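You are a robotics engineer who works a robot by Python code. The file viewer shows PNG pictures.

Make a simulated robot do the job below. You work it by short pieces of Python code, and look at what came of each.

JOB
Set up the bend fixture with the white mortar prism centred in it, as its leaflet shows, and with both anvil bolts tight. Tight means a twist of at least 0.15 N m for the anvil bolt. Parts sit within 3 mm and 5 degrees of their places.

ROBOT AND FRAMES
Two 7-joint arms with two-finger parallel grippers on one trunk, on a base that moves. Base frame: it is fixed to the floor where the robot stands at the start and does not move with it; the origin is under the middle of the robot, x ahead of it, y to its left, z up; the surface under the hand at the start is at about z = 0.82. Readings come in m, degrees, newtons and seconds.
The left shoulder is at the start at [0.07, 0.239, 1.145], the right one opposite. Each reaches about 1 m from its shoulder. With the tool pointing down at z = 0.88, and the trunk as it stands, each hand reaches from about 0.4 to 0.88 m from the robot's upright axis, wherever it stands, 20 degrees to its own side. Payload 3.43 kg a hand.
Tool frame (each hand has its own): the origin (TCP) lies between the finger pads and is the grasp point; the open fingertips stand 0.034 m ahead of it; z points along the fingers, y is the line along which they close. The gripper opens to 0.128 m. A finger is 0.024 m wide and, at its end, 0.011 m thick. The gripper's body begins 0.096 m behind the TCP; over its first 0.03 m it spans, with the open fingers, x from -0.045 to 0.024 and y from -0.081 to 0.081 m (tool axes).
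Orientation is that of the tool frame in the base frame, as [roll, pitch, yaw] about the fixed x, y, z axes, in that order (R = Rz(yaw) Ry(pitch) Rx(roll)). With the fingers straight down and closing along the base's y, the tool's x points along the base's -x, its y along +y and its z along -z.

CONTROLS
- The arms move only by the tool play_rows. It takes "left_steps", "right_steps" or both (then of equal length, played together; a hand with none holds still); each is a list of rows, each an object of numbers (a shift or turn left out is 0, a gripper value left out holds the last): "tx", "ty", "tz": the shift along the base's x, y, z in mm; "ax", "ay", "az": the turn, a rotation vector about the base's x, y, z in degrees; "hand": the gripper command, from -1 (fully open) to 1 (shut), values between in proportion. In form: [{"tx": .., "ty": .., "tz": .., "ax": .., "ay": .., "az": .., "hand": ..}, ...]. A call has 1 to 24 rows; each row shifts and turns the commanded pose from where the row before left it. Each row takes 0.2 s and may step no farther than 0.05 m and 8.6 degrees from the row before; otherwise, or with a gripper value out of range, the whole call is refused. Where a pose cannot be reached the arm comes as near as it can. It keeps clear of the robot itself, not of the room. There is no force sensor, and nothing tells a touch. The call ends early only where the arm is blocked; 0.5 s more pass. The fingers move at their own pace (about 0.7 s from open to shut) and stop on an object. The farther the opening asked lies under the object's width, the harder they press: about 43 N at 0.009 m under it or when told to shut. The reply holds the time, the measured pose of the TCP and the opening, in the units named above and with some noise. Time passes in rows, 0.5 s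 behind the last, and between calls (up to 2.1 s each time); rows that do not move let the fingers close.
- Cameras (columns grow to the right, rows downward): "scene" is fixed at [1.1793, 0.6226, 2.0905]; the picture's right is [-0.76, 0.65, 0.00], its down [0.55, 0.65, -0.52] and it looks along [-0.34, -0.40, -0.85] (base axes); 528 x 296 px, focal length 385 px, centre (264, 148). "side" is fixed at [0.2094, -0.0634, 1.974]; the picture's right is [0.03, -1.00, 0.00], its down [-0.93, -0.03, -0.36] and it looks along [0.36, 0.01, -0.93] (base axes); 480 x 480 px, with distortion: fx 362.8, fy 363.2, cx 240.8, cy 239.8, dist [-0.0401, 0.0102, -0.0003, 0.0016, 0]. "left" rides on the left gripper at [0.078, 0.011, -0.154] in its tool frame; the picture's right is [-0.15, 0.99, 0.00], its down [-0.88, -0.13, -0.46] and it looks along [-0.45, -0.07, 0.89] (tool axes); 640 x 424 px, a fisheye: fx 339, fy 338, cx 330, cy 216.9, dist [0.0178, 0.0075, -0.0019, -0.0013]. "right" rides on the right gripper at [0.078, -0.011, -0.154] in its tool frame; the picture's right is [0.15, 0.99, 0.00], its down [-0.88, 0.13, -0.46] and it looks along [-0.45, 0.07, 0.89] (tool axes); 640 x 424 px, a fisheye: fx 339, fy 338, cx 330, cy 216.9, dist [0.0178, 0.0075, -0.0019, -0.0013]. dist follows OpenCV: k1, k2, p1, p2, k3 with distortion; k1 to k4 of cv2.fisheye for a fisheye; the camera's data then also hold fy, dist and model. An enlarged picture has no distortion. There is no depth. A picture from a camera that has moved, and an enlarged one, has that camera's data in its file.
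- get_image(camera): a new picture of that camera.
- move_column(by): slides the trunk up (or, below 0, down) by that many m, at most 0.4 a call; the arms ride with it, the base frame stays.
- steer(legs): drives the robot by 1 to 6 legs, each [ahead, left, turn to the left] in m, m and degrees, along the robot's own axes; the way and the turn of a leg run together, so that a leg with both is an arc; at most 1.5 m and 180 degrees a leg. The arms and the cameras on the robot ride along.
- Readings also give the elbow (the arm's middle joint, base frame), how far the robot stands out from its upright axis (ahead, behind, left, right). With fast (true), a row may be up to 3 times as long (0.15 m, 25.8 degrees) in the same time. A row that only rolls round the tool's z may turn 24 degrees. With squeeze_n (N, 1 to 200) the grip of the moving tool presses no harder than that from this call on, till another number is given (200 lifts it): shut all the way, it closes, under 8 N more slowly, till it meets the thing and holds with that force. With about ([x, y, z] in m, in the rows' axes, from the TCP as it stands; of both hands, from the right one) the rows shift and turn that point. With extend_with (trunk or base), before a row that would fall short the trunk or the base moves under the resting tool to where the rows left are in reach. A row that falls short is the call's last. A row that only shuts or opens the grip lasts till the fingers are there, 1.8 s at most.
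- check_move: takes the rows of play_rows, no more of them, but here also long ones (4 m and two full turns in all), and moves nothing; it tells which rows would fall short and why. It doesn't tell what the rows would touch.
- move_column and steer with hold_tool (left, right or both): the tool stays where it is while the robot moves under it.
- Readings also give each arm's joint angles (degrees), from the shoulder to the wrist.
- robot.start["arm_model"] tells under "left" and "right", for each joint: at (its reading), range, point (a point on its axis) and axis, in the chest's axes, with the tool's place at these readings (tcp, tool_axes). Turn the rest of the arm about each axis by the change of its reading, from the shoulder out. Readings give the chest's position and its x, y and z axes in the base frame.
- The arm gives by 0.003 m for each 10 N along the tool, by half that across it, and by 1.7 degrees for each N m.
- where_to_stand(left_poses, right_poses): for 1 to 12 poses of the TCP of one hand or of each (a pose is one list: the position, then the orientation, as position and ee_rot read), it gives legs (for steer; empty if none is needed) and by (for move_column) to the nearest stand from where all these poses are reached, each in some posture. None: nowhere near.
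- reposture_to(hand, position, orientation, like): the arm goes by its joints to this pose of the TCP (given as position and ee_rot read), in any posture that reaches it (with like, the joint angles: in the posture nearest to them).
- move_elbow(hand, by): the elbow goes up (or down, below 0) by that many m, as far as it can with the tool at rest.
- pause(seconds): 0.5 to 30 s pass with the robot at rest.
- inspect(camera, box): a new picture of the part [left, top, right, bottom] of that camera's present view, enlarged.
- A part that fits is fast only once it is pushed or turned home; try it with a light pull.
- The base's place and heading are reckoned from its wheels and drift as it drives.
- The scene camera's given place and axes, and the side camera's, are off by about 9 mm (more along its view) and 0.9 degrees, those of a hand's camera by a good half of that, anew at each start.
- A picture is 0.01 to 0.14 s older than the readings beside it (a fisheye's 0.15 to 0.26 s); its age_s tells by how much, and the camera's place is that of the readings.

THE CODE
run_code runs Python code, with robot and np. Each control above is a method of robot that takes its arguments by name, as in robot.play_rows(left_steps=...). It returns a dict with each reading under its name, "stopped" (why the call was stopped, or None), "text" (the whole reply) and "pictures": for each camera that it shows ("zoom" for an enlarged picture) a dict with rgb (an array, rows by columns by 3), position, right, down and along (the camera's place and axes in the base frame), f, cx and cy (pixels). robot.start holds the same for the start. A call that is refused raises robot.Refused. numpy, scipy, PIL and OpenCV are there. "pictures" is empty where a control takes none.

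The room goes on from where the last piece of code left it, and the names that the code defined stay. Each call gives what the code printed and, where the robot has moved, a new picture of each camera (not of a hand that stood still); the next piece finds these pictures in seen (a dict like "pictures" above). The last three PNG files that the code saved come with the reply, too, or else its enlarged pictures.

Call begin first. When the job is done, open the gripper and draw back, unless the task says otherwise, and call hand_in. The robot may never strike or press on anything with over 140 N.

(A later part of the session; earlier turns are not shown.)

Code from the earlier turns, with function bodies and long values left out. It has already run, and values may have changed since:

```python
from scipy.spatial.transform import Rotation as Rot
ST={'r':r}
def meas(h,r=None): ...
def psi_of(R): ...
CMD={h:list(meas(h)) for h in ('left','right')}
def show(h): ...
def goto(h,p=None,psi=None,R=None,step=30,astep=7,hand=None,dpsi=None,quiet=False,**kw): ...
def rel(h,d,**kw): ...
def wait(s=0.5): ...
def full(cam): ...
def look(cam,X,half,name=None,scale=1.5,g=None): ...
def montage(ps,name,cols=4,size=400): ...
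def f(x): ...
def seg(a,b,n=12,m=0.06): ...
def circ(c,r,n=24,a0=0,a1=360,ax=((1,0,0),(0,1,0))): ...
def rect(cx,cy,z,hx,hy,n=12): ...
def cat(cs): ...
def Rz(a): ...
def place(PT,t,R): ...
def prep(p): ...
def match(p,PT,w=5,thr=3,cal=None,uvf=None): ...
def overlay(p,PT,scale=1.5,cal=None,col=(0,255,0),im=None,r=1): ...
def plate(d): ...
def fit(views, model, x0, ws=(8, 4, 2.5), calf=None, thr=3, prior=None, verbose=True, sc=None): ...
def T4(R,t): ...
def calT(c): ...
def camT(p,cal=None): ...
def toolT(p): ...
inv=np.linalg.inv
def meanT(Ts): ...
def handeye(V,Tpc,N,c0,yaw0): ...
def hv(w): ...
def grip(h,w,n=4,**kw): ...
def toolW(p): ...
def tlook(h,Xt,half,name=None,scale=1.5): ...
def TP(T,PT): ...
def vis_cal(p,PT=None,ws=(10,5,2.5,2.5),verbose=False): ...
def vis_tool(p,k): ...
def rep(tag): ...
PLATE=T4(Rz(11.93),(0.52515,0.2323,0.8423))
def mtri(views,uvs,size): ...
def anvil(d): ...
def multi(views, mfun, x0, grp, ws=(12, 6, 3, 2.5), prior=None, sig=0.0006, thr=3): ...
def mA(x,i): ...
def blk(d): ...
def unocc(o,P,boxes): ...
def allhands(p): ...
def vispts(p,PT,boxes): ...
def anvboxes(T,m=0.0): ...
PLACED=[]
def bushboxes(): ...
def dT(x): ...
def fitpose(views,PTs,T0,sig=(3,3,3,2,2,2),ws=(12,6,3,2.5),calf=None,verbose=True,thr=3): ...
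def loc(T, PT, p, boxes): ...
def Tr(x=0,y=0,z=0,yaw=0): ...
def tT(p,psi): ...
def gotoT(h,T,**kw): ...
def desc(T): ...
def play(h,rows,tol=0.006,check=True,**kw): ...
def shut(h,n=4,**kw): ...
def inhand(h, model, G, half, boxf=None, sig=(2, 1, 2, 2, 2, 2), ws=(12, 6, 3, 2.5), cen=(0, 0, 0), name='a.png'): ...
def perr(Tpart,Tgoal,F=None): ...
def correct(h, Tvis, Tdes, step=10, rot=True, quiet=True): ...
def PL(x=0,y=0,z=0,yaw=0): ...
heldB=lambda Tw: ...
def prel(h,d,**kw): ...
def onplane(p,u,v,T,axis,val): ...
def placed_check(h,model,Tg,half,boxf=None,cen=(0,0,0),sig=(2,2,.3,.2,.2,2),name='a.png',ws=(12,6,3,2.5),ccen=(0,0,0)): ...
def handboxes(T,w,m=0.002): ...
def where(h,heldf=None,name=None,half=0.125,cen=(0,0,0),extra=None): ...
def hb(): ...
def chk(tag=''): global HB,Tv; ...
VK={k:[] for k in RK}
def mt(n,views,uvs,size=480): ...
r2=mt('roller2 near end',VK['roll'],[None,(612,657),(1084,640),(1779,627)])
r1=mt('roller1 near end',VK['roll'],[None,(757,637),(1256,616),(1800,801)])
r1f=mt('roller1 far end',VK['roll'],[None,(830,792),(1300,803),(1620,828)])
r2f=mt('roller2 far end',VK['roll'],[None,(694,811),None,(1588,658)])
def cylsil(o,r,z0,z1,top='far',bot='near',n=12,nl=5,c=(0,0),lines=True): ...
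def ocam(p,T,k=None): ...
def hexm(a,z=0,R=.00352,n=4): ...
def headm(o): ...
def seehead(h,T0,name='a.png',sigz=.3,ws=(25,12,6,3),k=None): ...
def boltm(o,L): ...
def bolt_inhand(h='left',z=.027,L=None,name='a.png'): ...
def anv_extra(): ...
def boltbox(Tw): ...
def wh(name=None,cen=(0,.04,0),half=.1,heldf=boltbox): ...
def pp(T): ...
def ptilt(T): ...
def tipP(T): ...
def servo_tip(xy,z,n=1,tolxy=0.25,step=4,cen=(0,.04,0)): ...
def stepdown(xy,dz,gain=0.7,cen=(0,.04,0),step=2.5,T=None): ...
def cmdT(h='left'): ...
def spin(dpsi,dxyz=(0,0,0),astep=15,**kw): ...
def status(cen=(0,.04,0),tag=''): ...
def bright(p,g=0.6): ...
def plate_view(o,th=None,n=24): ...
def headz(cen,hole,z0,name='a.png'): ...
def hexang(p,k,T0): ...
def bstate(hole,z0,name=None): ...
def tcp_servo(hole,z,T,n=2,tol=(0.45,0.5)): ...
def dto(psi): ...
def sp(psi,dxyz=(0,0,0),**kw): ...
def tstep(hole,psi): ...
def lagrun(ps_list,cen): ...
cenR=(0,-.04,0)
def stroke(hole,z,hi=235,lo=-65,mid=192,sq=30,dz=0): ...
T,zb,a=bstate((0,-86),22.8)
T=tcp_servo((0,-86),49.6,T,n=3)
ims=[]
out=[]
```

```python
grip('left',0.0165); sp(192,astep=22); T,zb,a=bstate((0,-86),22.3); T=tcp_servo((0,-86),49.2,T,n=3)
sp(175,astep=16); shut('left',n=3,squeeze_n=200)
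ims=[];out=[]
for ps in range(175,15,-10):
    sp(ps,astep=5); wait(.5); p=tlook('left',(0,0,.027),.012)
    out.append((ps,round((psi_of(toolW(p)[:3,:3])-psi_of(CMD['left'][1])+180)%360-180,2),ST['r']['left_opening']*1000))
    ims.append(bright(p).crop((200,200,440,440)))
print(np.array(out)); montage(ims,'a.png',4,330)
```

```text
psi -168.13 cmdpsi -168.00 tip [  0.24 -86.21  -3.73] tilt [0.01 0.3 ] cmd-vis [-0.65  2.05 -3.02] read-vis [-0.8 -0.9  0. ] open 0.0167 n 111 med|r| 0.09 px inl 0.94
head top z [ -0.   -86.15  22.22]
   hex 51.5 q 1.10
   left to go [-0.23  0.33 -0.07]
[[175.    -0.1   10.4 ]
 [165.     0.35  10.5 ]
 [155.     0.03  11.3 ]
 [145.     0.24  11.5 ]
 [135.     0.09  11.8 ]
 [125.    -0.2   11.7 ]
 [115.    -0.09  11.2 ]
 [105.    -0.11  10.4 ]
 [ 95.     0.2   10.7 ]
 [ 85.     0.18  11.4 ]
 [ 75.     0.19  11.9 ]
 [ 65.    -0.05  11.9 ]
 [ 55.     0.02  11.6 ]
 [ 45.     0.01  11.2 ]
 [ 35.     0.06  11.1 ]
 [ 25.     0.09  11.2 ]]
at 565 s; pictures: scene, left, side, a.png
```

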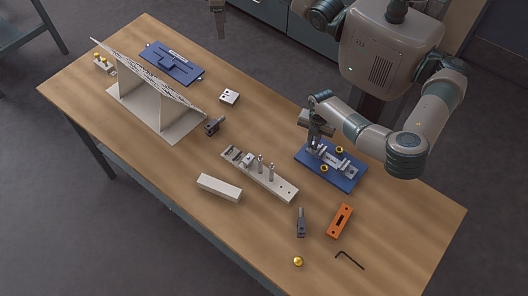

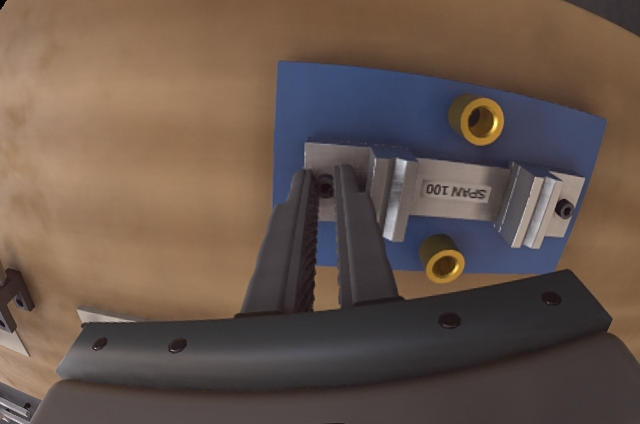

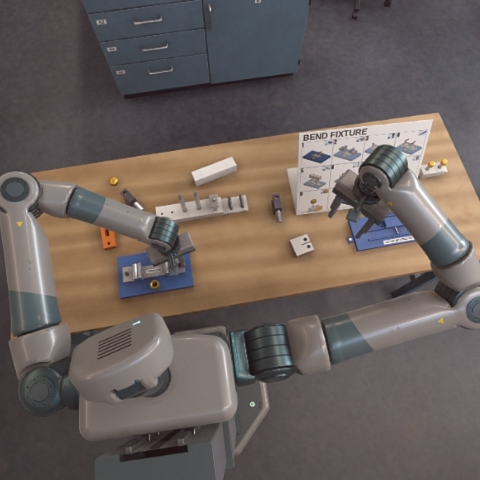

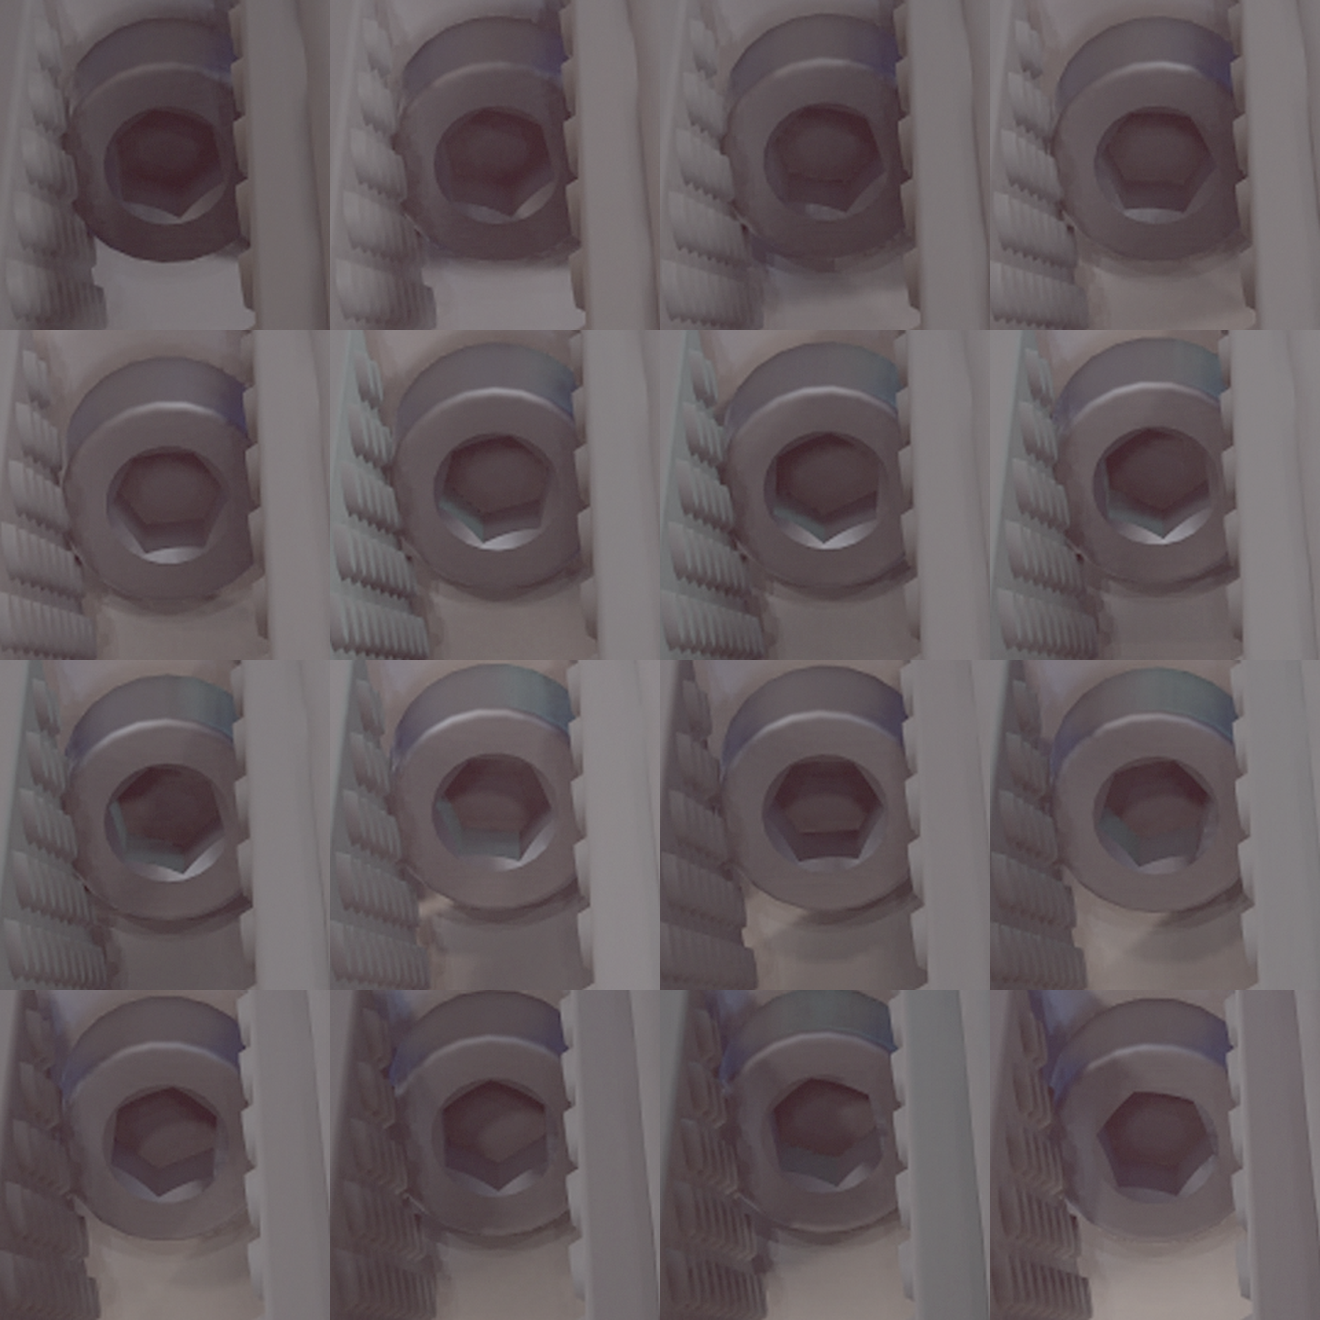

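```python
grip('left',0.017); sp(90,astep=20); T,zb,a=bstate((0,-86),22.2)
im0=bright(tlook('left',(0,0,.027),.012)).crop((190,190,450,450))
sp(192,astep=20); T,zb,a=bstate((0,-86),22.2); T=tcp_servo((0,-86),48.9,T,n=3)
shut('left',n=3,squeeze_n=200); sp(40,astep=8); show('left')
grip('left',0.017); sp(90,astep=20); T,zb,a=bstate((0,-86),22.2)
im1=bright(tlook('left',(0,0,.027),.012)).crop((190,190,450,450))
montage([im0,im1],'a.png',2,600)
```

```text
psi 89.66 cmdpsi 90.00 tip [  0.05 -85.76  -3.15] tilt [-0.23 -0.33] cmd-vis [-0.69  1.03 -3.6 ] read-vis [-0.1 -0.1  1.4] open 0.017 n 62 med|r| 0.07 px inl 1.00
head top z [  0.12 -86.    22.03]
   hex 26.0 q 1.27
 psi -168.34 cmdpsi -168.00 tip [ -0.36 -86.33  -4.01] tilt [-0.15  0.1 ] cmd-vis [-0.2   1.98 -2.74] read-vis [-0.9  0.5  1.1] open 0.017 n 108 med|r| 0.09 px inl 0.97
head top z [ -0.   -86.12  22.13]
   hex 33.0 q 1.14
   left to go [-0.13  0.83 -0.55]
left p [0.5441 0.1491 0.8925] psi 39.60 tilt [-0.03 -0.28] open 0.0105 err(mm) [ 1.53 -0.42  4.38] q [ 105.1   10.2 -108.5  125.5  -86.8   68.6  -38. ] stop None
 psi 89.80 cmdpsi 90.00 tip [  0.42 -86.03  -3.1 ] tilt [ 0.07 -0.59] cmd-vis [-0.41  0.89 -4.08] read-vis [-1.2 -0.4  0.9] open 0.0166 n 60 med|r| 0.07 px inl 1.00
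head top z [  0.04 -86.    21.86]
   hex 26.0 q 1.20
at 581 s; pictures: scene, left, side, a.png
```

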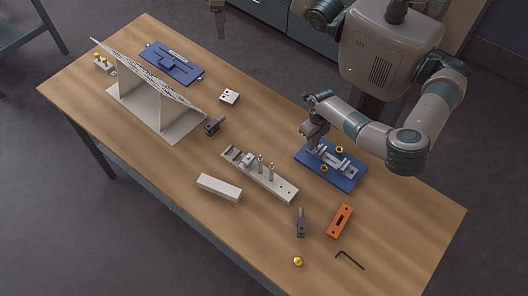

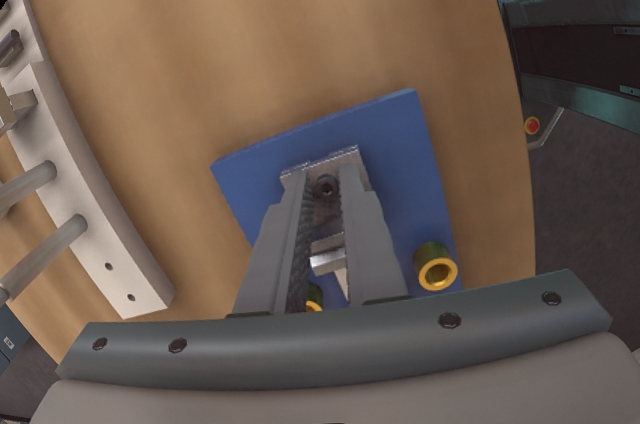

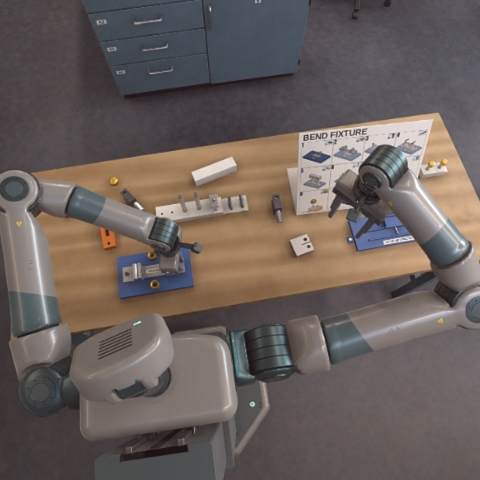

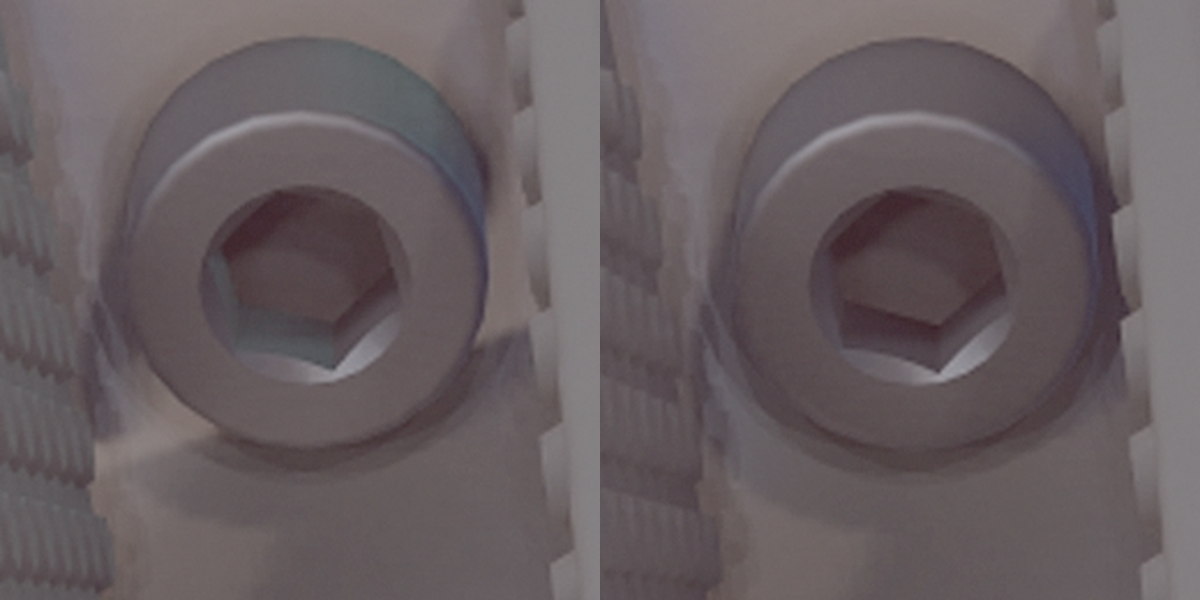

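```python
PLACED.append((PL(0,-86,14),(-.008,-.008,0),(.008,.008,.009)))
rel('left',(0,0,35),step=10,quiet=True); sp(102); grip('left',0.062)
nob=lambda T:[]
prel('left',(0,36,0)); wait(.5); T,s_=wh(cen=cenR,heldf=nob); print(pp(T))
prel('left',np.array([0.2,-52,24+34+2])-pp(T),step=5); wait(.5)
prel('left',(0,0,-2)); wait(.5)
shut('left',n=5,squeeze_n=10); T,s_=wh(cen=cenR,heldf=nob); z0=pp(T)[2]; print(pp(T),ST['r']['left_opening'])
for i in range(1,7):
    try: prel('left',(0,0,-2),step=1,tol=0.02)
    except Exception as e: print(e); break
    T,s_=wh(cen=cenR,heldf=nob); print('asked',2*i,'went %.2f'%(z0-pp(T)[2]),'held back %.2f'%(2*i-z0+pp(T)[2]))
    if z0-pp(T)[2]>3: break
wait(1); T,s_=wh(cen=cenR,heldf=nob); print('later went %.2f'%(z0-pp(T)[2]))
back=2*i-(z0-pp(T)[2]); prel('left',(0,0,back),step=2,tol=.02)
grip('left',0.064); rel('left',(0,0,50),step=15)
```

```text
[ -0.1307 -49.2802  84.2095]
[  0.1564 -52.8025  57.8869] 0.0499
asked 2 went 0.02 held back 1.98
asked 4 went 0.01 held back 3.99
asked 6 went 1.31 held back 4.69
asked 8 went 2.41 held back 5.59
asked 10 went 3.15 held back 6.85
later went 4.88
left p [0.5362 0.1813 0.9461] psi 101.80 tilt [ 0.14 -0.18] open 0.064 err(mm) [ 0.18 -0.85  4.07] q [ 112.    15.6 -106.6  128.9  -79.5   68.7   20.1] stop None
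at 598 s; pictures: scene, left, side, 1496_zoom.png, 1499_zoom.png, 1502_zoom.png
```

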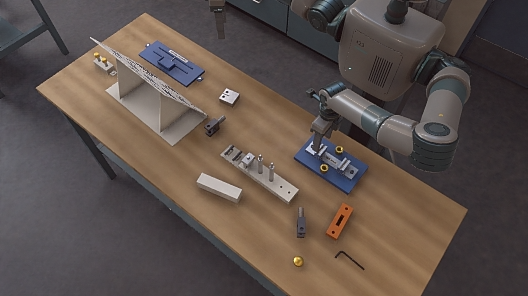

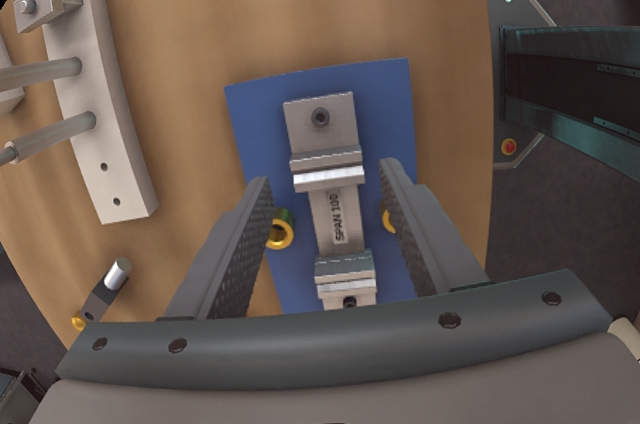

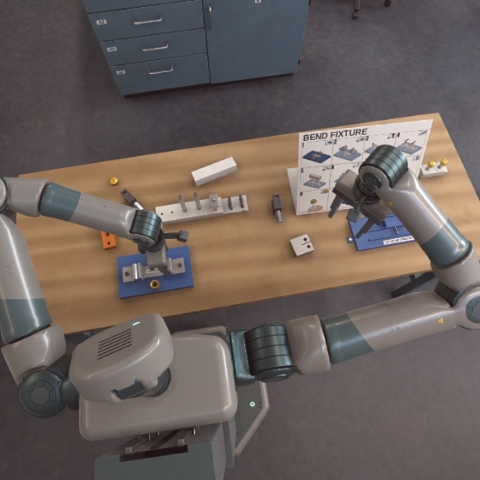

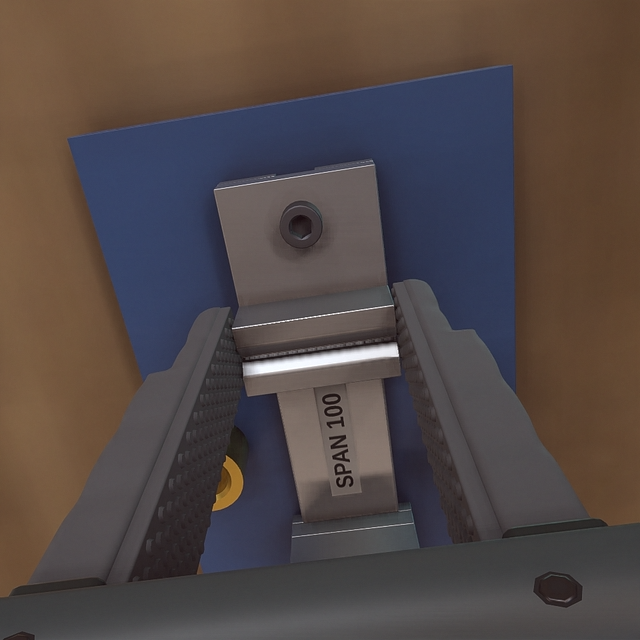

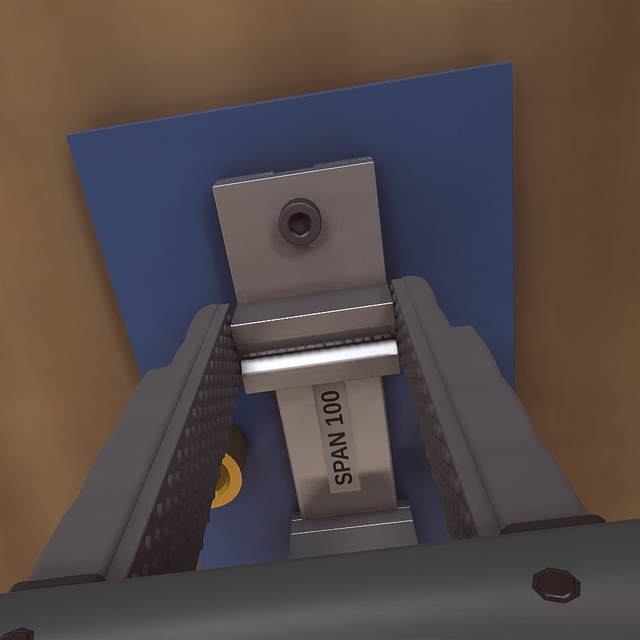

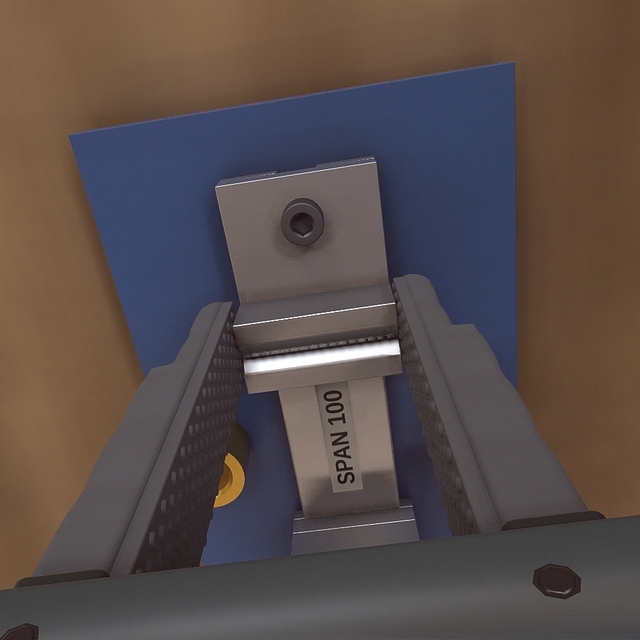

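```python
PLACED.append((PL(0,-86,14),(-.008,-.008,0),(.008,.008,.009)))
def resync(h='left',cen=(0,0,0),heldf=nob):
    wait(.5); T,s_=wh(cen=cen,heldf=heldf,half=.12); print('resync',((T[:3,3]-CMD[h][0])*1000).round(2),s_); CMD[h][0]=T[:3,3].copy()
resync()
goto('left',(None,None,1.02))
r_=robot.move_elbow(hand='left',by=-0.05); ST['r']=r_; show('left')
AX=T4(Rot.from_euler('y',90,degrees=True).as_matrix(),(0,0,0))  # local z -> part x
def rollm(p,T,L,r=.005,k=None):
    o=ocam(p,T@AX,k); dx,dy=o[:2]; a=np.degrees(np.arctan2(dy,dx)); b=np.degrees(np.arccos(r/np.hypot(dx,dy)))
    cs=cylsil(o,r,-L/2,L/2,top=None,bot=None,nl=14)
    for s in(-1,1):
        if s*o[2]<L/2: cs.append(circ((0,0,s*L/2),r,8,a-b+25,a+b-25))
        else: cs.append(circ((0,0,s*L/2),r,8,a+b+25,a+360-b-25))
    return TP(AX,cat(cs))
TR1=Tr(*((r1+r1f)/2)[:2],.8442,11.8); TR2=Tr(*((r2+r2f)/2)[:2],.8442,11.8)
grip('left',0.066)
goto('left',(.66,0.03,1.02)); goto('left',(TR1[0,3],TR1[1,3],1.02),psi=101.8); goto('left',(None,None,.905),step=15); wait(.5)
pr=look('left',TR1[:3,3],.04)
vs=[pr,VK['roll'][1],VK['roll'][2],VK['roll'][3]]
def mR(x,i):
    T=Tr(x[0],x[1],x[2],x[3]); return TP(T,rollm(vs[i],TR1,x[4],x[5]))
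x,ks=multi(vs,mR,[TR1[0,3],TR1[1,3],.8442,11.8,.048,.005],[0,1,2,3],ws=(15,8,4,2.5)); print(x)
montage([overlay(p,mR(x,i),1,ks[i]) for i,p in enumerate(vs)],'a.png',2,640)
```

```text
resync [ 1.34 -1.47  4.41] n 66 med|r| 0.10 px inl 0.98
left p [0.5376 0.181  1.02  ] psi 101.90 tilt [ 0.14 -0.18] open 0.064 err(mm) [0.24 0.31 0.  ] q [ 118.2   17.5 -100.5  126.6  -68.9   73.    15.3] stop None
left p [0.5376 0.1809 1.02  ] psi 101.90 tilt [ 0.12 -0.08] open 0.064 err(mm) [0.24 0.21 0.  ] q [110.1  18.3 -92.1 126.7 -72.3  81.9  18.6] stop None
left p [0.6611 0.0301 1.0188] psi 101.80 tilt [-0.2  -0.04] open 0.066 err(mm) [ 1.1  0.1 -1.2] q [106.4  -3.3 -92.7  91.  -73.6  86.    5.1] stop None
left p [ 0.78   -0.0032  1.0195] psi 101.80 tilt [-0.18 -0.14] open 0.066 err(mm) [ 0.95  2.   -0.5 ] q [103.5 -14.6 -93.8  57.3 -75.1  90.8 -16.7] stop None
left p [ 0.7776 -0.0041  0.9038] psi 101.80 tilt [-0.08 -0.12] open 0.066 err(mm) [-1.45  1.1  -1.2 ] q [ 94.6 -14.2 -99.4  60.7 -80.9  82.8 -14.3] stop None
n 176 med|r| 0.27 px inl 0.76
[ 0.7791 -0.0058  0.8435 11.902   0.0498  0.005 ]
at 608 s; pictures: scene, left, side, a.png
```

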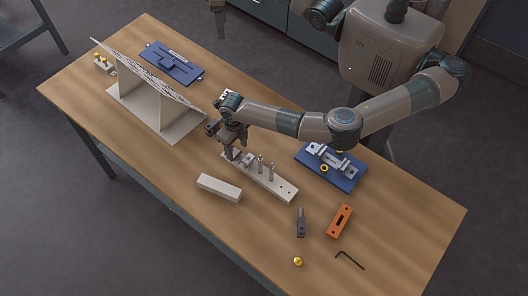

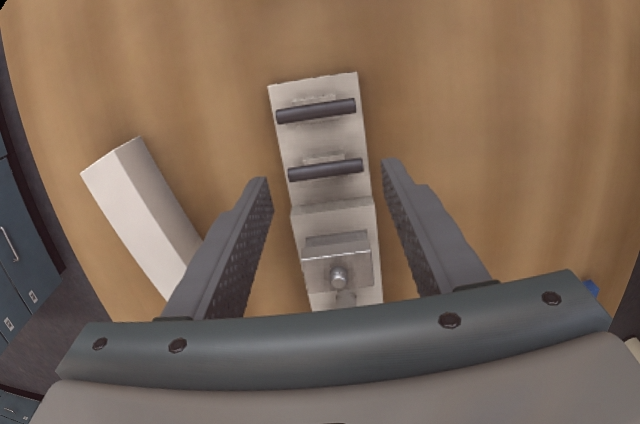

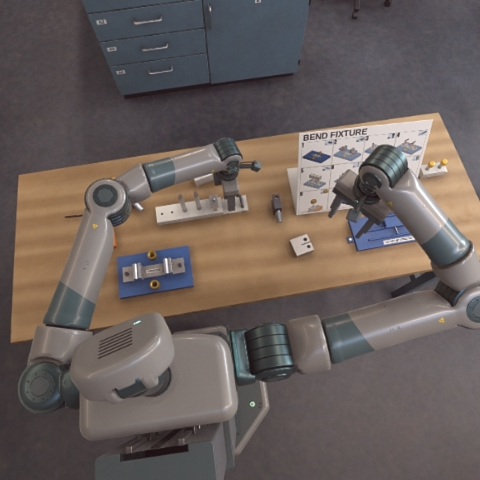

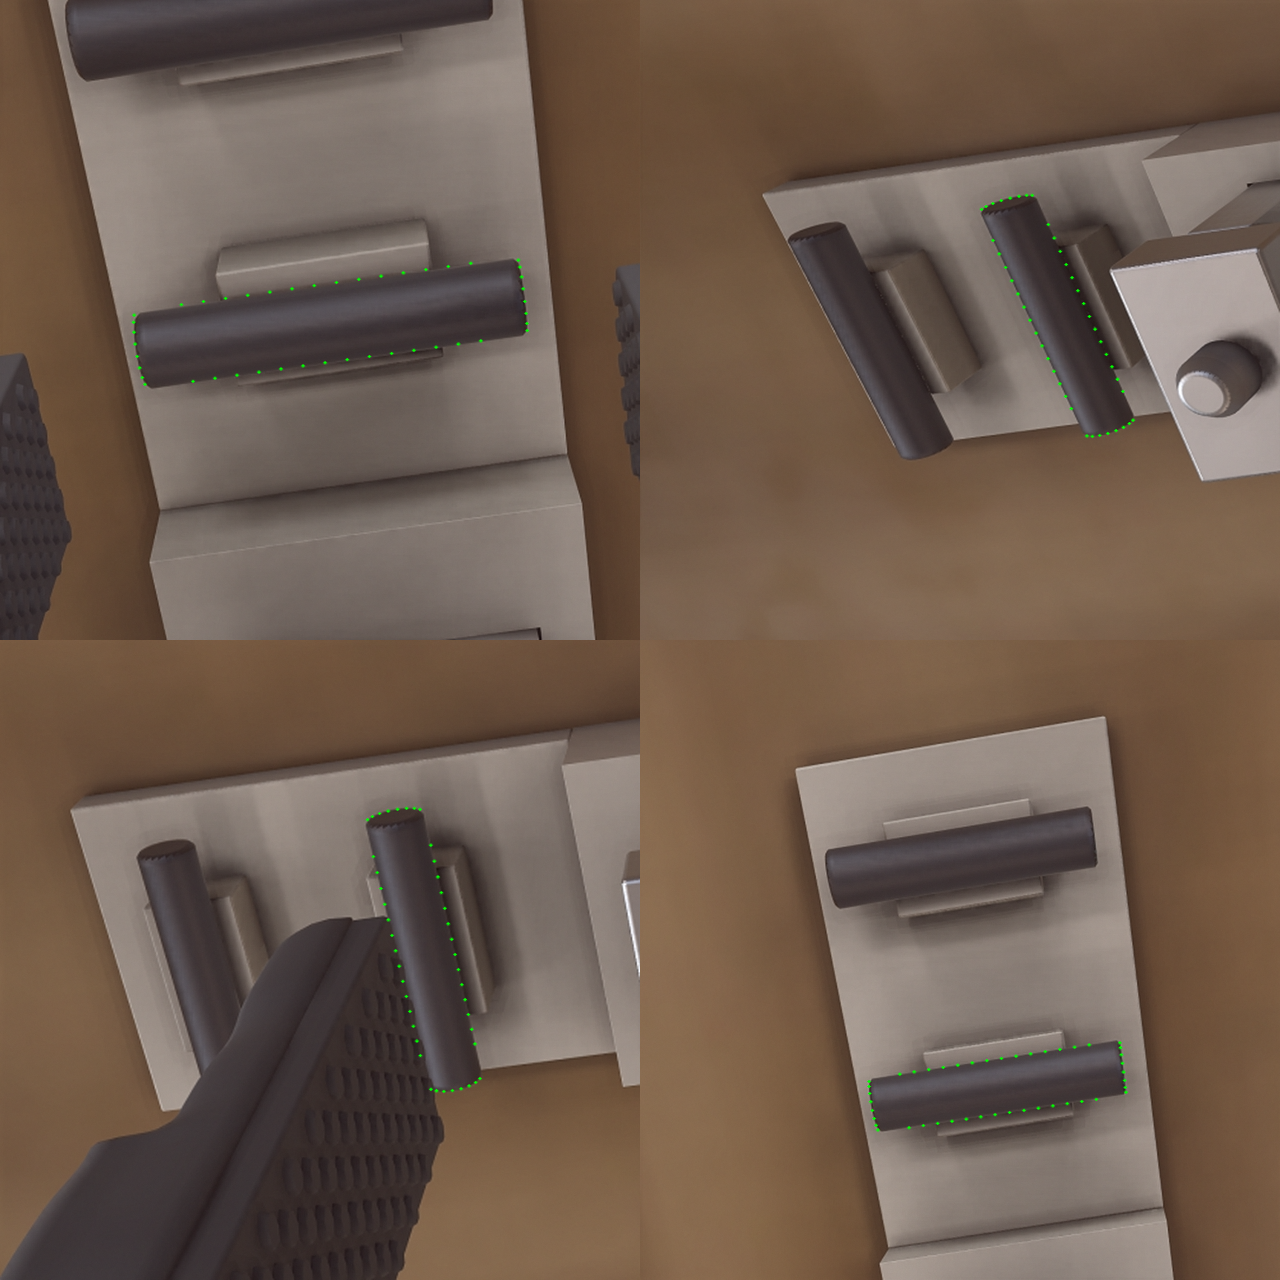

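```python
def seeroll(T0,name=None,sig=(3,3,1,.01,.3,2),k=None,h='left'):
    p=look(h,T0[:3,3],.036); m=loc(T0,rollm(p,T0,.0498,k=k),p,allhands(p))
    T,x=fitpose([p],[m],T0,sig=sig,ws=(25,12,6,3),verbose=False,calf=(lambda x,i:k) if k is not None else None)
    if name: overlay(p,TP(T,m),1.5,k).save(name)
    return T,toolW(p)
GR=tT((0,0,.0328),90)   # tool in roller frame
def pick_roller(TR):
    for dz in (.008,0.002,0):
        T,Ts=seeroll(TR); print('tool in roller',desc(inv(T)@Ts))
        correct('left',Ts,Tr(z=dz)@T@GR,step=8,rot=False); wait(.5)
    T,Ts=seeroll(TR); print('tool in roller',desc(inv(T)@Ts))
    G=inv(Ts)@T
    shut('left',n=5,squeeze_n=15); show('left')
    rel('left',(0,0,12),step=4,quiet=True); rel('left',(0,0,40),step=15,quiet=True); wait(.5)
    g=full('left'); T,Ts=seeroll(toolW(g)@G,'a.png',sig=(1,2,.3,.01,.3,2)); print('held: tool in roller',desc(inv(T)@Ts))
    return inv(Ts)@T
TR1=Tr(.7791,-.0058,.8435,11.9)
HR=pick_roller(TR1)
```

```text
tool in roller p [-0.51  3.43 52.71] yaw -90.02 tilt [-0.09 -0.12]
tool in roller p [-0.05  0.06 41.53] yaw -90.19 tilt [-0.2  -0.08]
tool in roller p [ 0.58 -0.42 35.44] yaw -90.11 tilt [-0.18 -0.05]
tool in roller p [ 3.    2.22 24.91] yaw -90.47 tilt [ 0.01 -0.11]
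left p [ 0.7808 -0.0077  0.8817] psi 101.70 tilt [-0.18 -0.14] open 0.0497 err(mm) [ 1.11  0.51 -2.02] q [  92.7  -15.1 -100.5   59.   -81.9   81.6  -15. ] stop None
held: tool in roller p [-0.3  -2.27 38.25] yaw -90.35 tilt [ 0.04 -0.11]
at 617 s; pictures: scene, left, side, a.png
```

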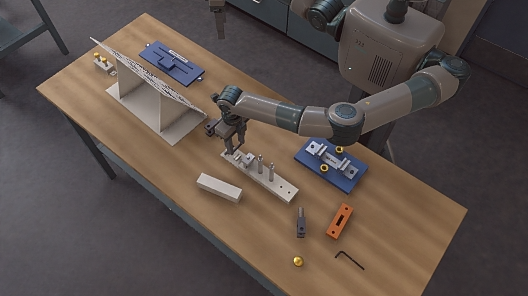

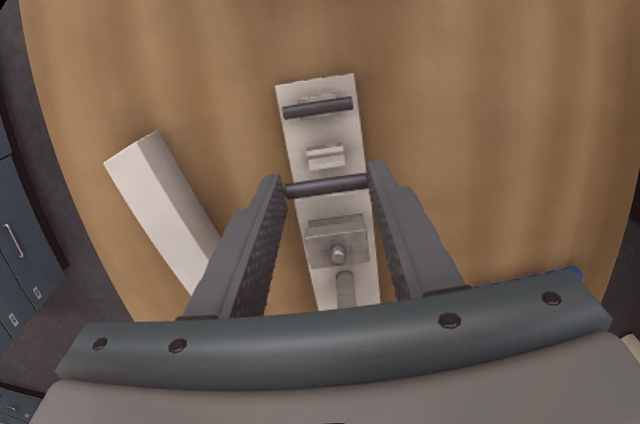

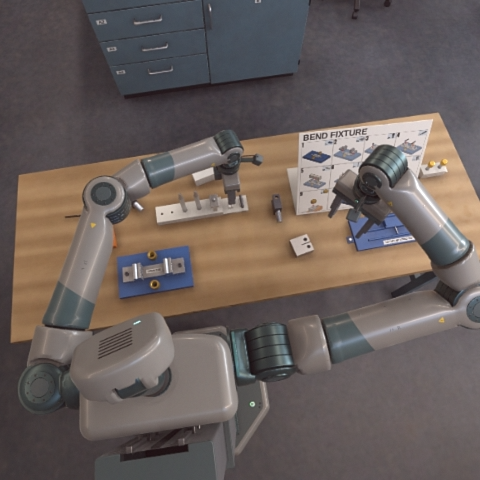

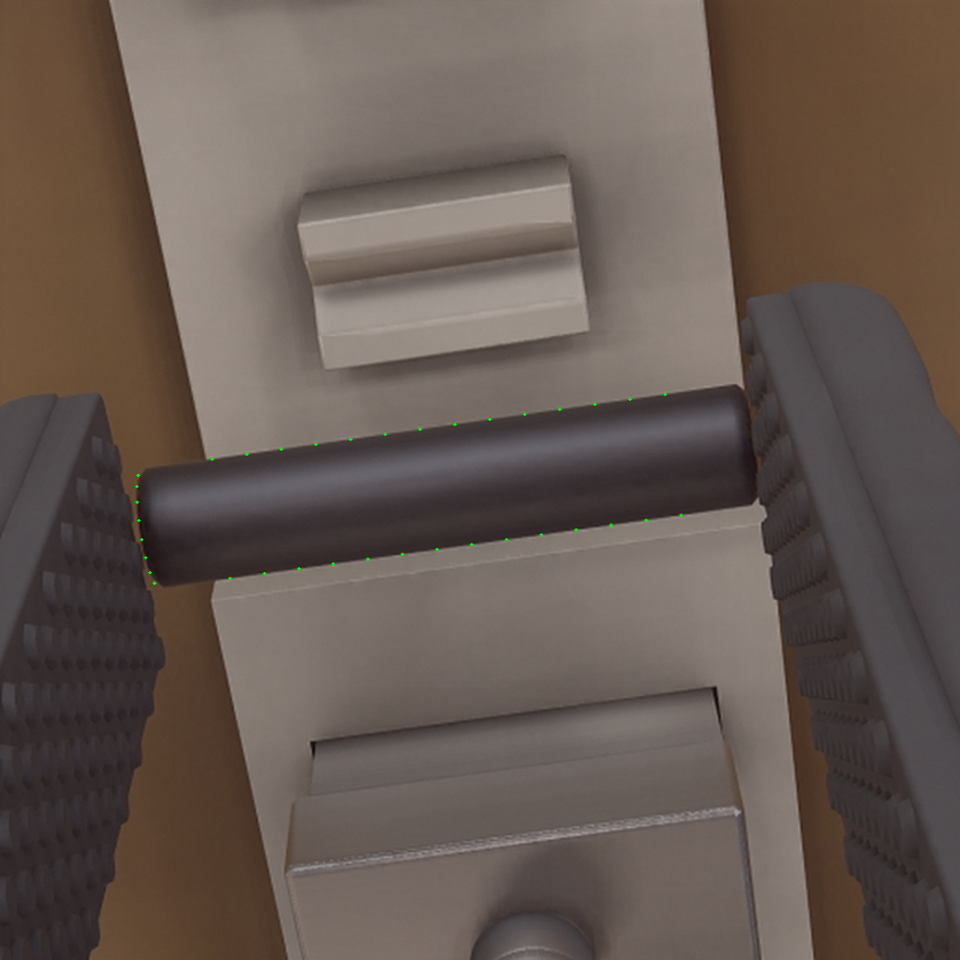

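```python
rel('left',(0,0,-44),step=8,quiet=True); rel('left',(0,0,-7.5),step=2); grip('left',0.066); wait(.5)
def seeroll(T0,name=None,sig=(3,3,.01,.01,.01,1),k=None,h='left',L=.0498):
    p=look(h,T0[:3,3],.036); m=loc(T0,rollm(p,T0,L,k=k),p,handboxes(toolW(p),ST['r'][h+'_opening']+.001,0.0005))
    sig=np.array(sig,float); cf=(lambda x,i:k) if k is not None else None
    fr=sig>0.05
    def full6(x): y=np.zeros(6); y[fr]=x; return y
    x=fit([p],lambda x,i:TP(T0@dT(full6(x)),m),np.zeros(fr.sum()),ws=(25,12,6,3),prior=lambda x:x/sig[fr]*.5,calf=cf,verbose=False)
    T=T0@dT(full6(x))
    if name: overlay(p,TP(T,m),1.5,k).save(name)
    return T,toolW(p)
T,Ts=seeroll(TR1,'a.png'); print('fixed z',desc(inv(T)@Ts))
T2,Ts=seeroll(T,'b.png',sig=(3,3,10,.01,.01,1)); print('free z',desc(inv(T2)@Ts))
```

```text
left p [ 0.7796 -0.0063  0.8829] psi 101.70 tilt [-0.2  -0.04] open 0.0497 err(mm) [-0.09  1.91 -1.32] q [  92.7  -15.1 -100.2   59.   -81.9   81.8  -15. ] stop None
fixed z p [ 0.09 -1.17 38.81] yaw -90.19 tilt [-0.  -0.4]
free z p [-0.06  0.07 36.25] yaw -90.09 tilt [-0.  -0.4]
at 622 s; pictures: scene, left, side, a.png, b.png
```

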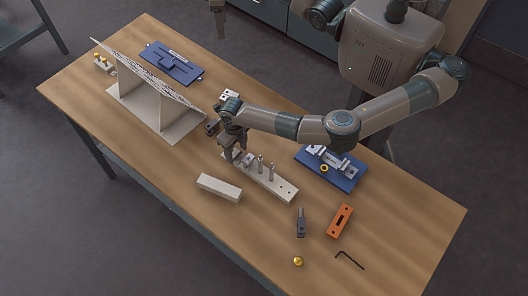

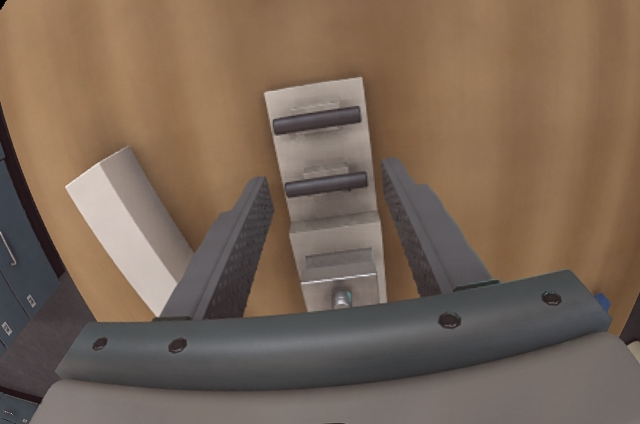

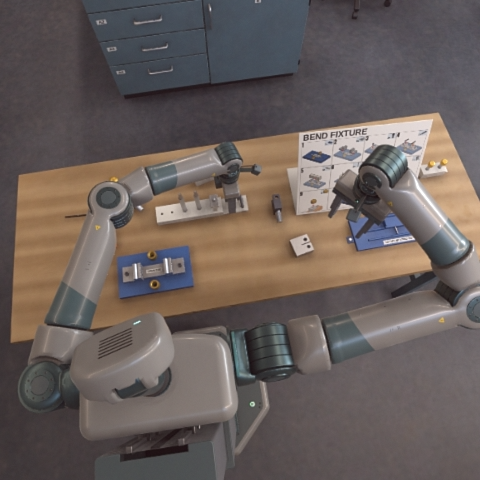

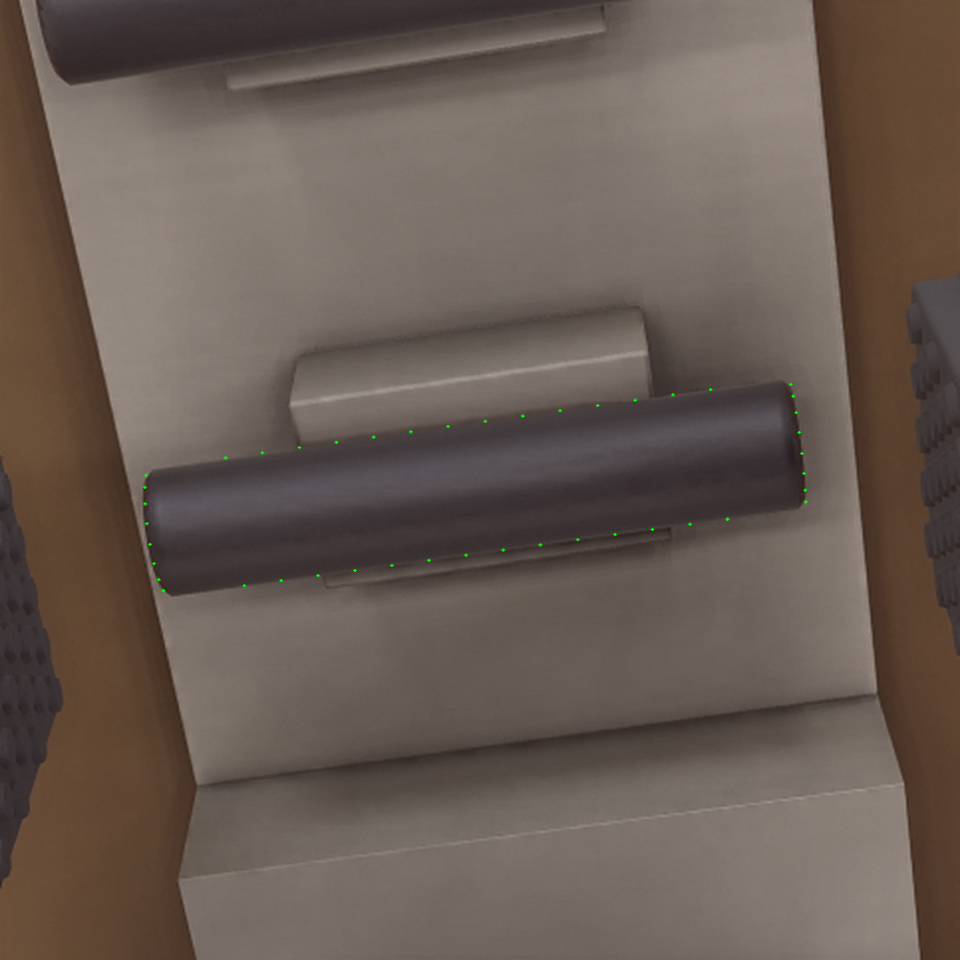

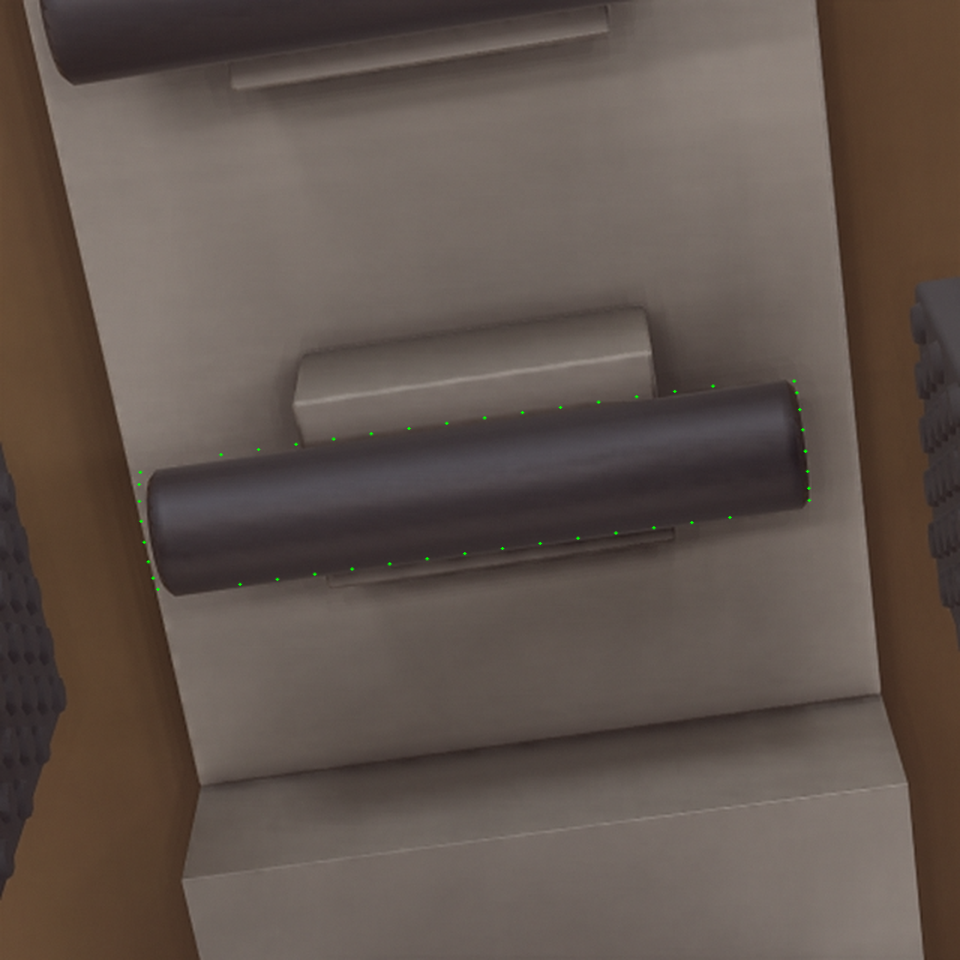

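```python
def fitfree(p,m,T0,sig,ws,k=None,thr=3,verbose=False):
    sig=np.array(sig,float); cf=(lambda x,i:k) if k is not None else None; fr=sig>0.05
    def full6(x): y=np.zeros(6); y[fr]=x; return y
    x=fit([p],lambda x,i:TP(T0@dT(full6(x)),m),np.zeros(fr.sum()),ws=ws,prior=lambda x:x/sig[fr]*.5,calf=cf,verbose=verbose,thr=thr)
    return T0@dT(full6(x))
def seeroll(T0,name=None,k=None,h='left',L=.0498,free=True):
    p=look(h,T0[:3,3],.036); m=loc(T0,rollm(p,T0,L,k=k),p,handboxes(toolW(p),ST['r'][h+'_opening']+.001,0.0005))
    T=fitfree(p,m,T0,(3,3,0,0,0,1),(25,12,6,3),k)
    if free: 
        T2=fitfree(p,m,T,(3,3,5,0,0,1),(2.5,2.5),k); print('   free-depth dz %.2f'%((T2[2,3]-T[2,3])*1000))
    if name: overlay(p,TP(T,m),1.5,k).save(name)
    return T,toolW(p)
T,Ts=seeroll(TR1)
correct('left',Ts,T@GR,step=3,rot=False); wait(.5)
T,Ts=seeroll(TR1); print(desc(inv(T)@Ts),'cmd z',CMD['left'][0][2]-.8435,'read',meas('left')[0][2]-.8435)
G=inv(Ts)@T
shut('left',n=5,squeeze_n=15); show('left')
rel('left',(0,0,12),step=4,quiet=True); rel('left',(0,0,40),step=15,quiet=True); wait(.5)
g=full('left'); T,Ts=seeroll(toolW(g)@G,'a.png'); print('held: tool in roller',desc(inv(T)@Ts)); HR=inv(Ts)@T
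```

```text
free-depth dz 0.70
   free-depth dz 0.34
p [-0.2  -0.21 34.24] yaw -90.29 tilt [ 0.01 -0.45] cmd z 0.034709279807493054 read 0.035699999999999954
left p [ 0.78   -0.0063  0.8784] psi 101.80 tilt [-0.12  0.08] open 0.0492 err(mm) [0.63 0.78 0.19] q [  92.4  -15.1 -100.6   59.   -82.3   81.5  -15. ] stop None
   free-depth dz -0.32
held: tool in roller p [-0.16 -0.97 34.24] yaw -90.37 tilt [ 0.01 -0.45]
at 629 s; pictures: scene, left, side, a.png
```

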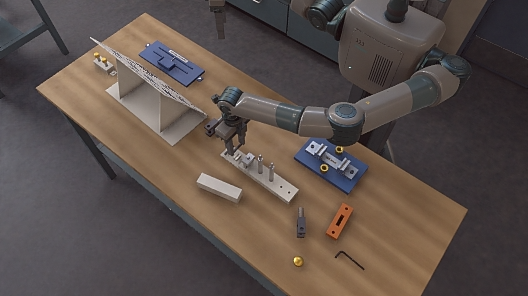

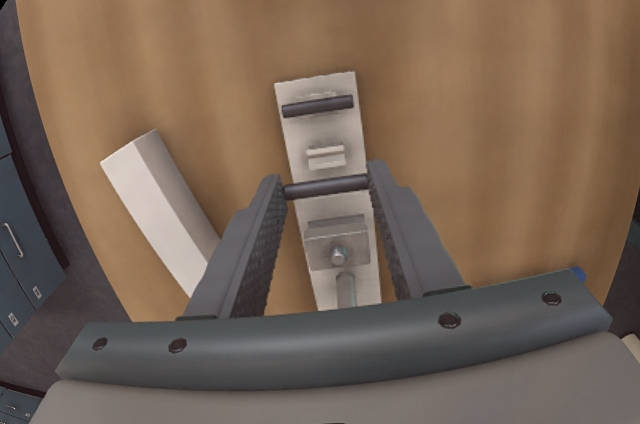

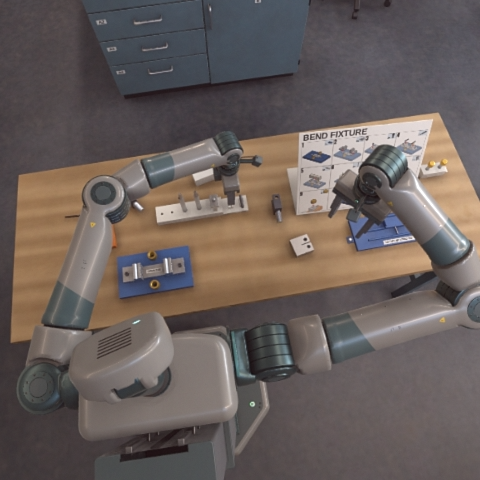

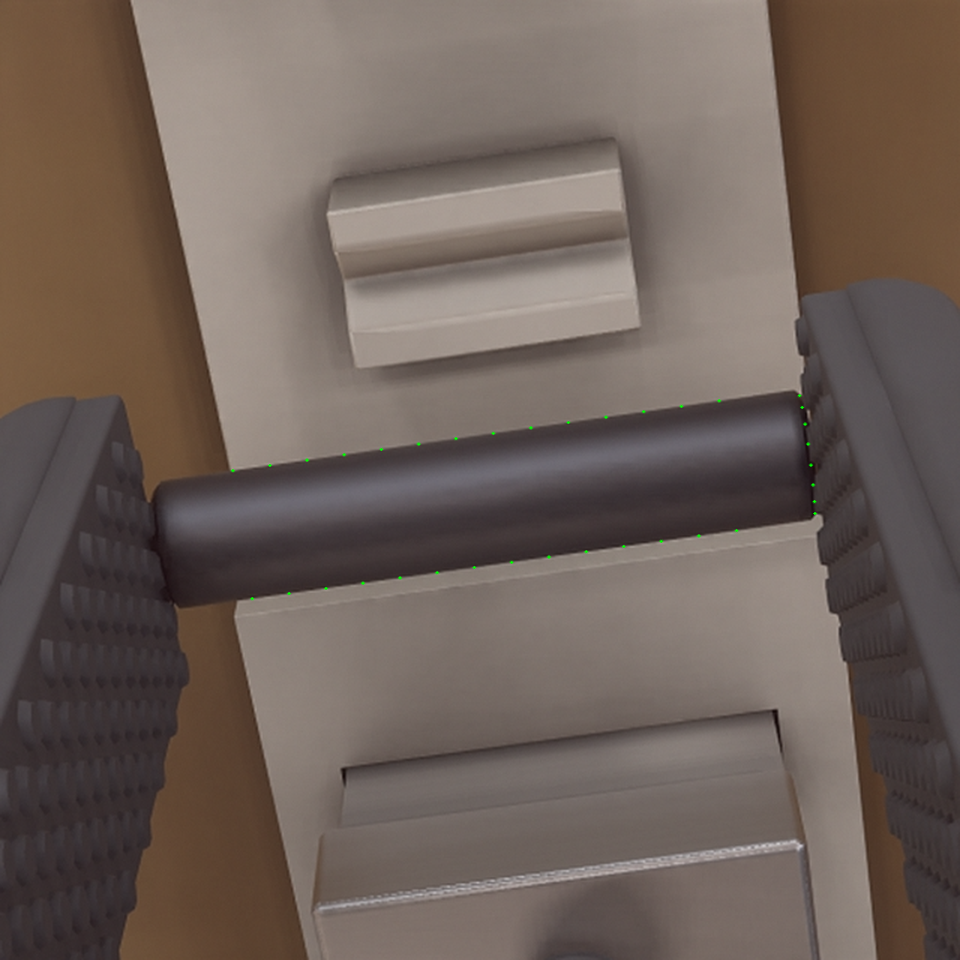

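```python
rollbox=lambda Tw:[(Tw@HR,(-.026,-.006,-.006),(.026,.006,.006))]
def lower_part(G,Hd,zs,cen,heldf,gain=.8,half=.11,step=4,rot=False):
    T,s_=wh(cen=cen,heldf=heldf,half=half); print('start',perr(T@Hd,G),s_)
    for z in zs:
        d,a=perr(T@Hd,G); dd=np.r_[-d[:2]*gain,z-d[2]]
        if rot:
            dR=(G@inv(Hd))[:3,:3]@T[:3,:3].T; 
            goto('left',CMD['left'][0]+PLATE[:3,:3]@dd/1000+ (np.eye(3)-dR)@(T[:3,:3]@Hd[:3,3]),R=dR@CMD['left'][1],step=step,quiet=True)
        else: prel('left',dd,step=step)
        wait(.5); T,s_=wh(cen=cen,heldf=heldf,half=half); print(z,perr(T@Hd,G),s_)
    return T
RL=PL(0,50,36.3,-0.4); RR=PL(0.2,-49.8,36.2,0.05)
goto('left',(None,None,1.02),quiet=True)
Tg=Tr(z=.012)@RL@inv(HR)
goto('left',np.r_[Tg[:2,3],1.0],psi=101.9); goto('left',Tg[:3,3],step=15); wait(.5)
T=lower_part(RL,HR,(5,2,0.3),(0,.01,0),rollbox)
p=tlook('left',(0,0,.036),.04,'a.png')
```

```text
left p [0.5124 0.2817 1.0001] psi 101.80 tilt [-0.12  0.08] open 0.0492 err(mm) [-2.45  1.46  0.1 ] q [108.2  33.6 -92.5 136.5 -74.   84.4  13.4] stop None
left p [0.5154 0.2808 0.925 ] psi 101.70 tilt [ 0.04 -0.2 ] open 0.0492 err(mm) [0.55 0.56 0.16] q [100.7  32.9 -99.5 138.4 -87.1  80.7  16.2] stop None
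start (array([-0.2867,  0.5188, 11.7068]), array([0.2147, 0.0095, 0.5226])) n 134 med|r| 0.13 px inl 0.99
5 (array([-0.2422,  0.8905,  4.8378]), array([ 0.1868, -0.0367,  0.5253])) n 132 med|r| 0.14 px inl 0.99
2 (array([-0.1532, -0.5606,  2.0923]), array([ 0.2013, -0.0304,  0.5407])) n 133 med|r| 0.12 px inl 0.99
0.3 (array([0.3751, 0.6834, 0.3034]), array([ 0.2059, -0.0125,  0.5304])) n 133 med|r| 0.12 px inl 0.99
at 640 s; pictures: scene, left, side, a.png
```

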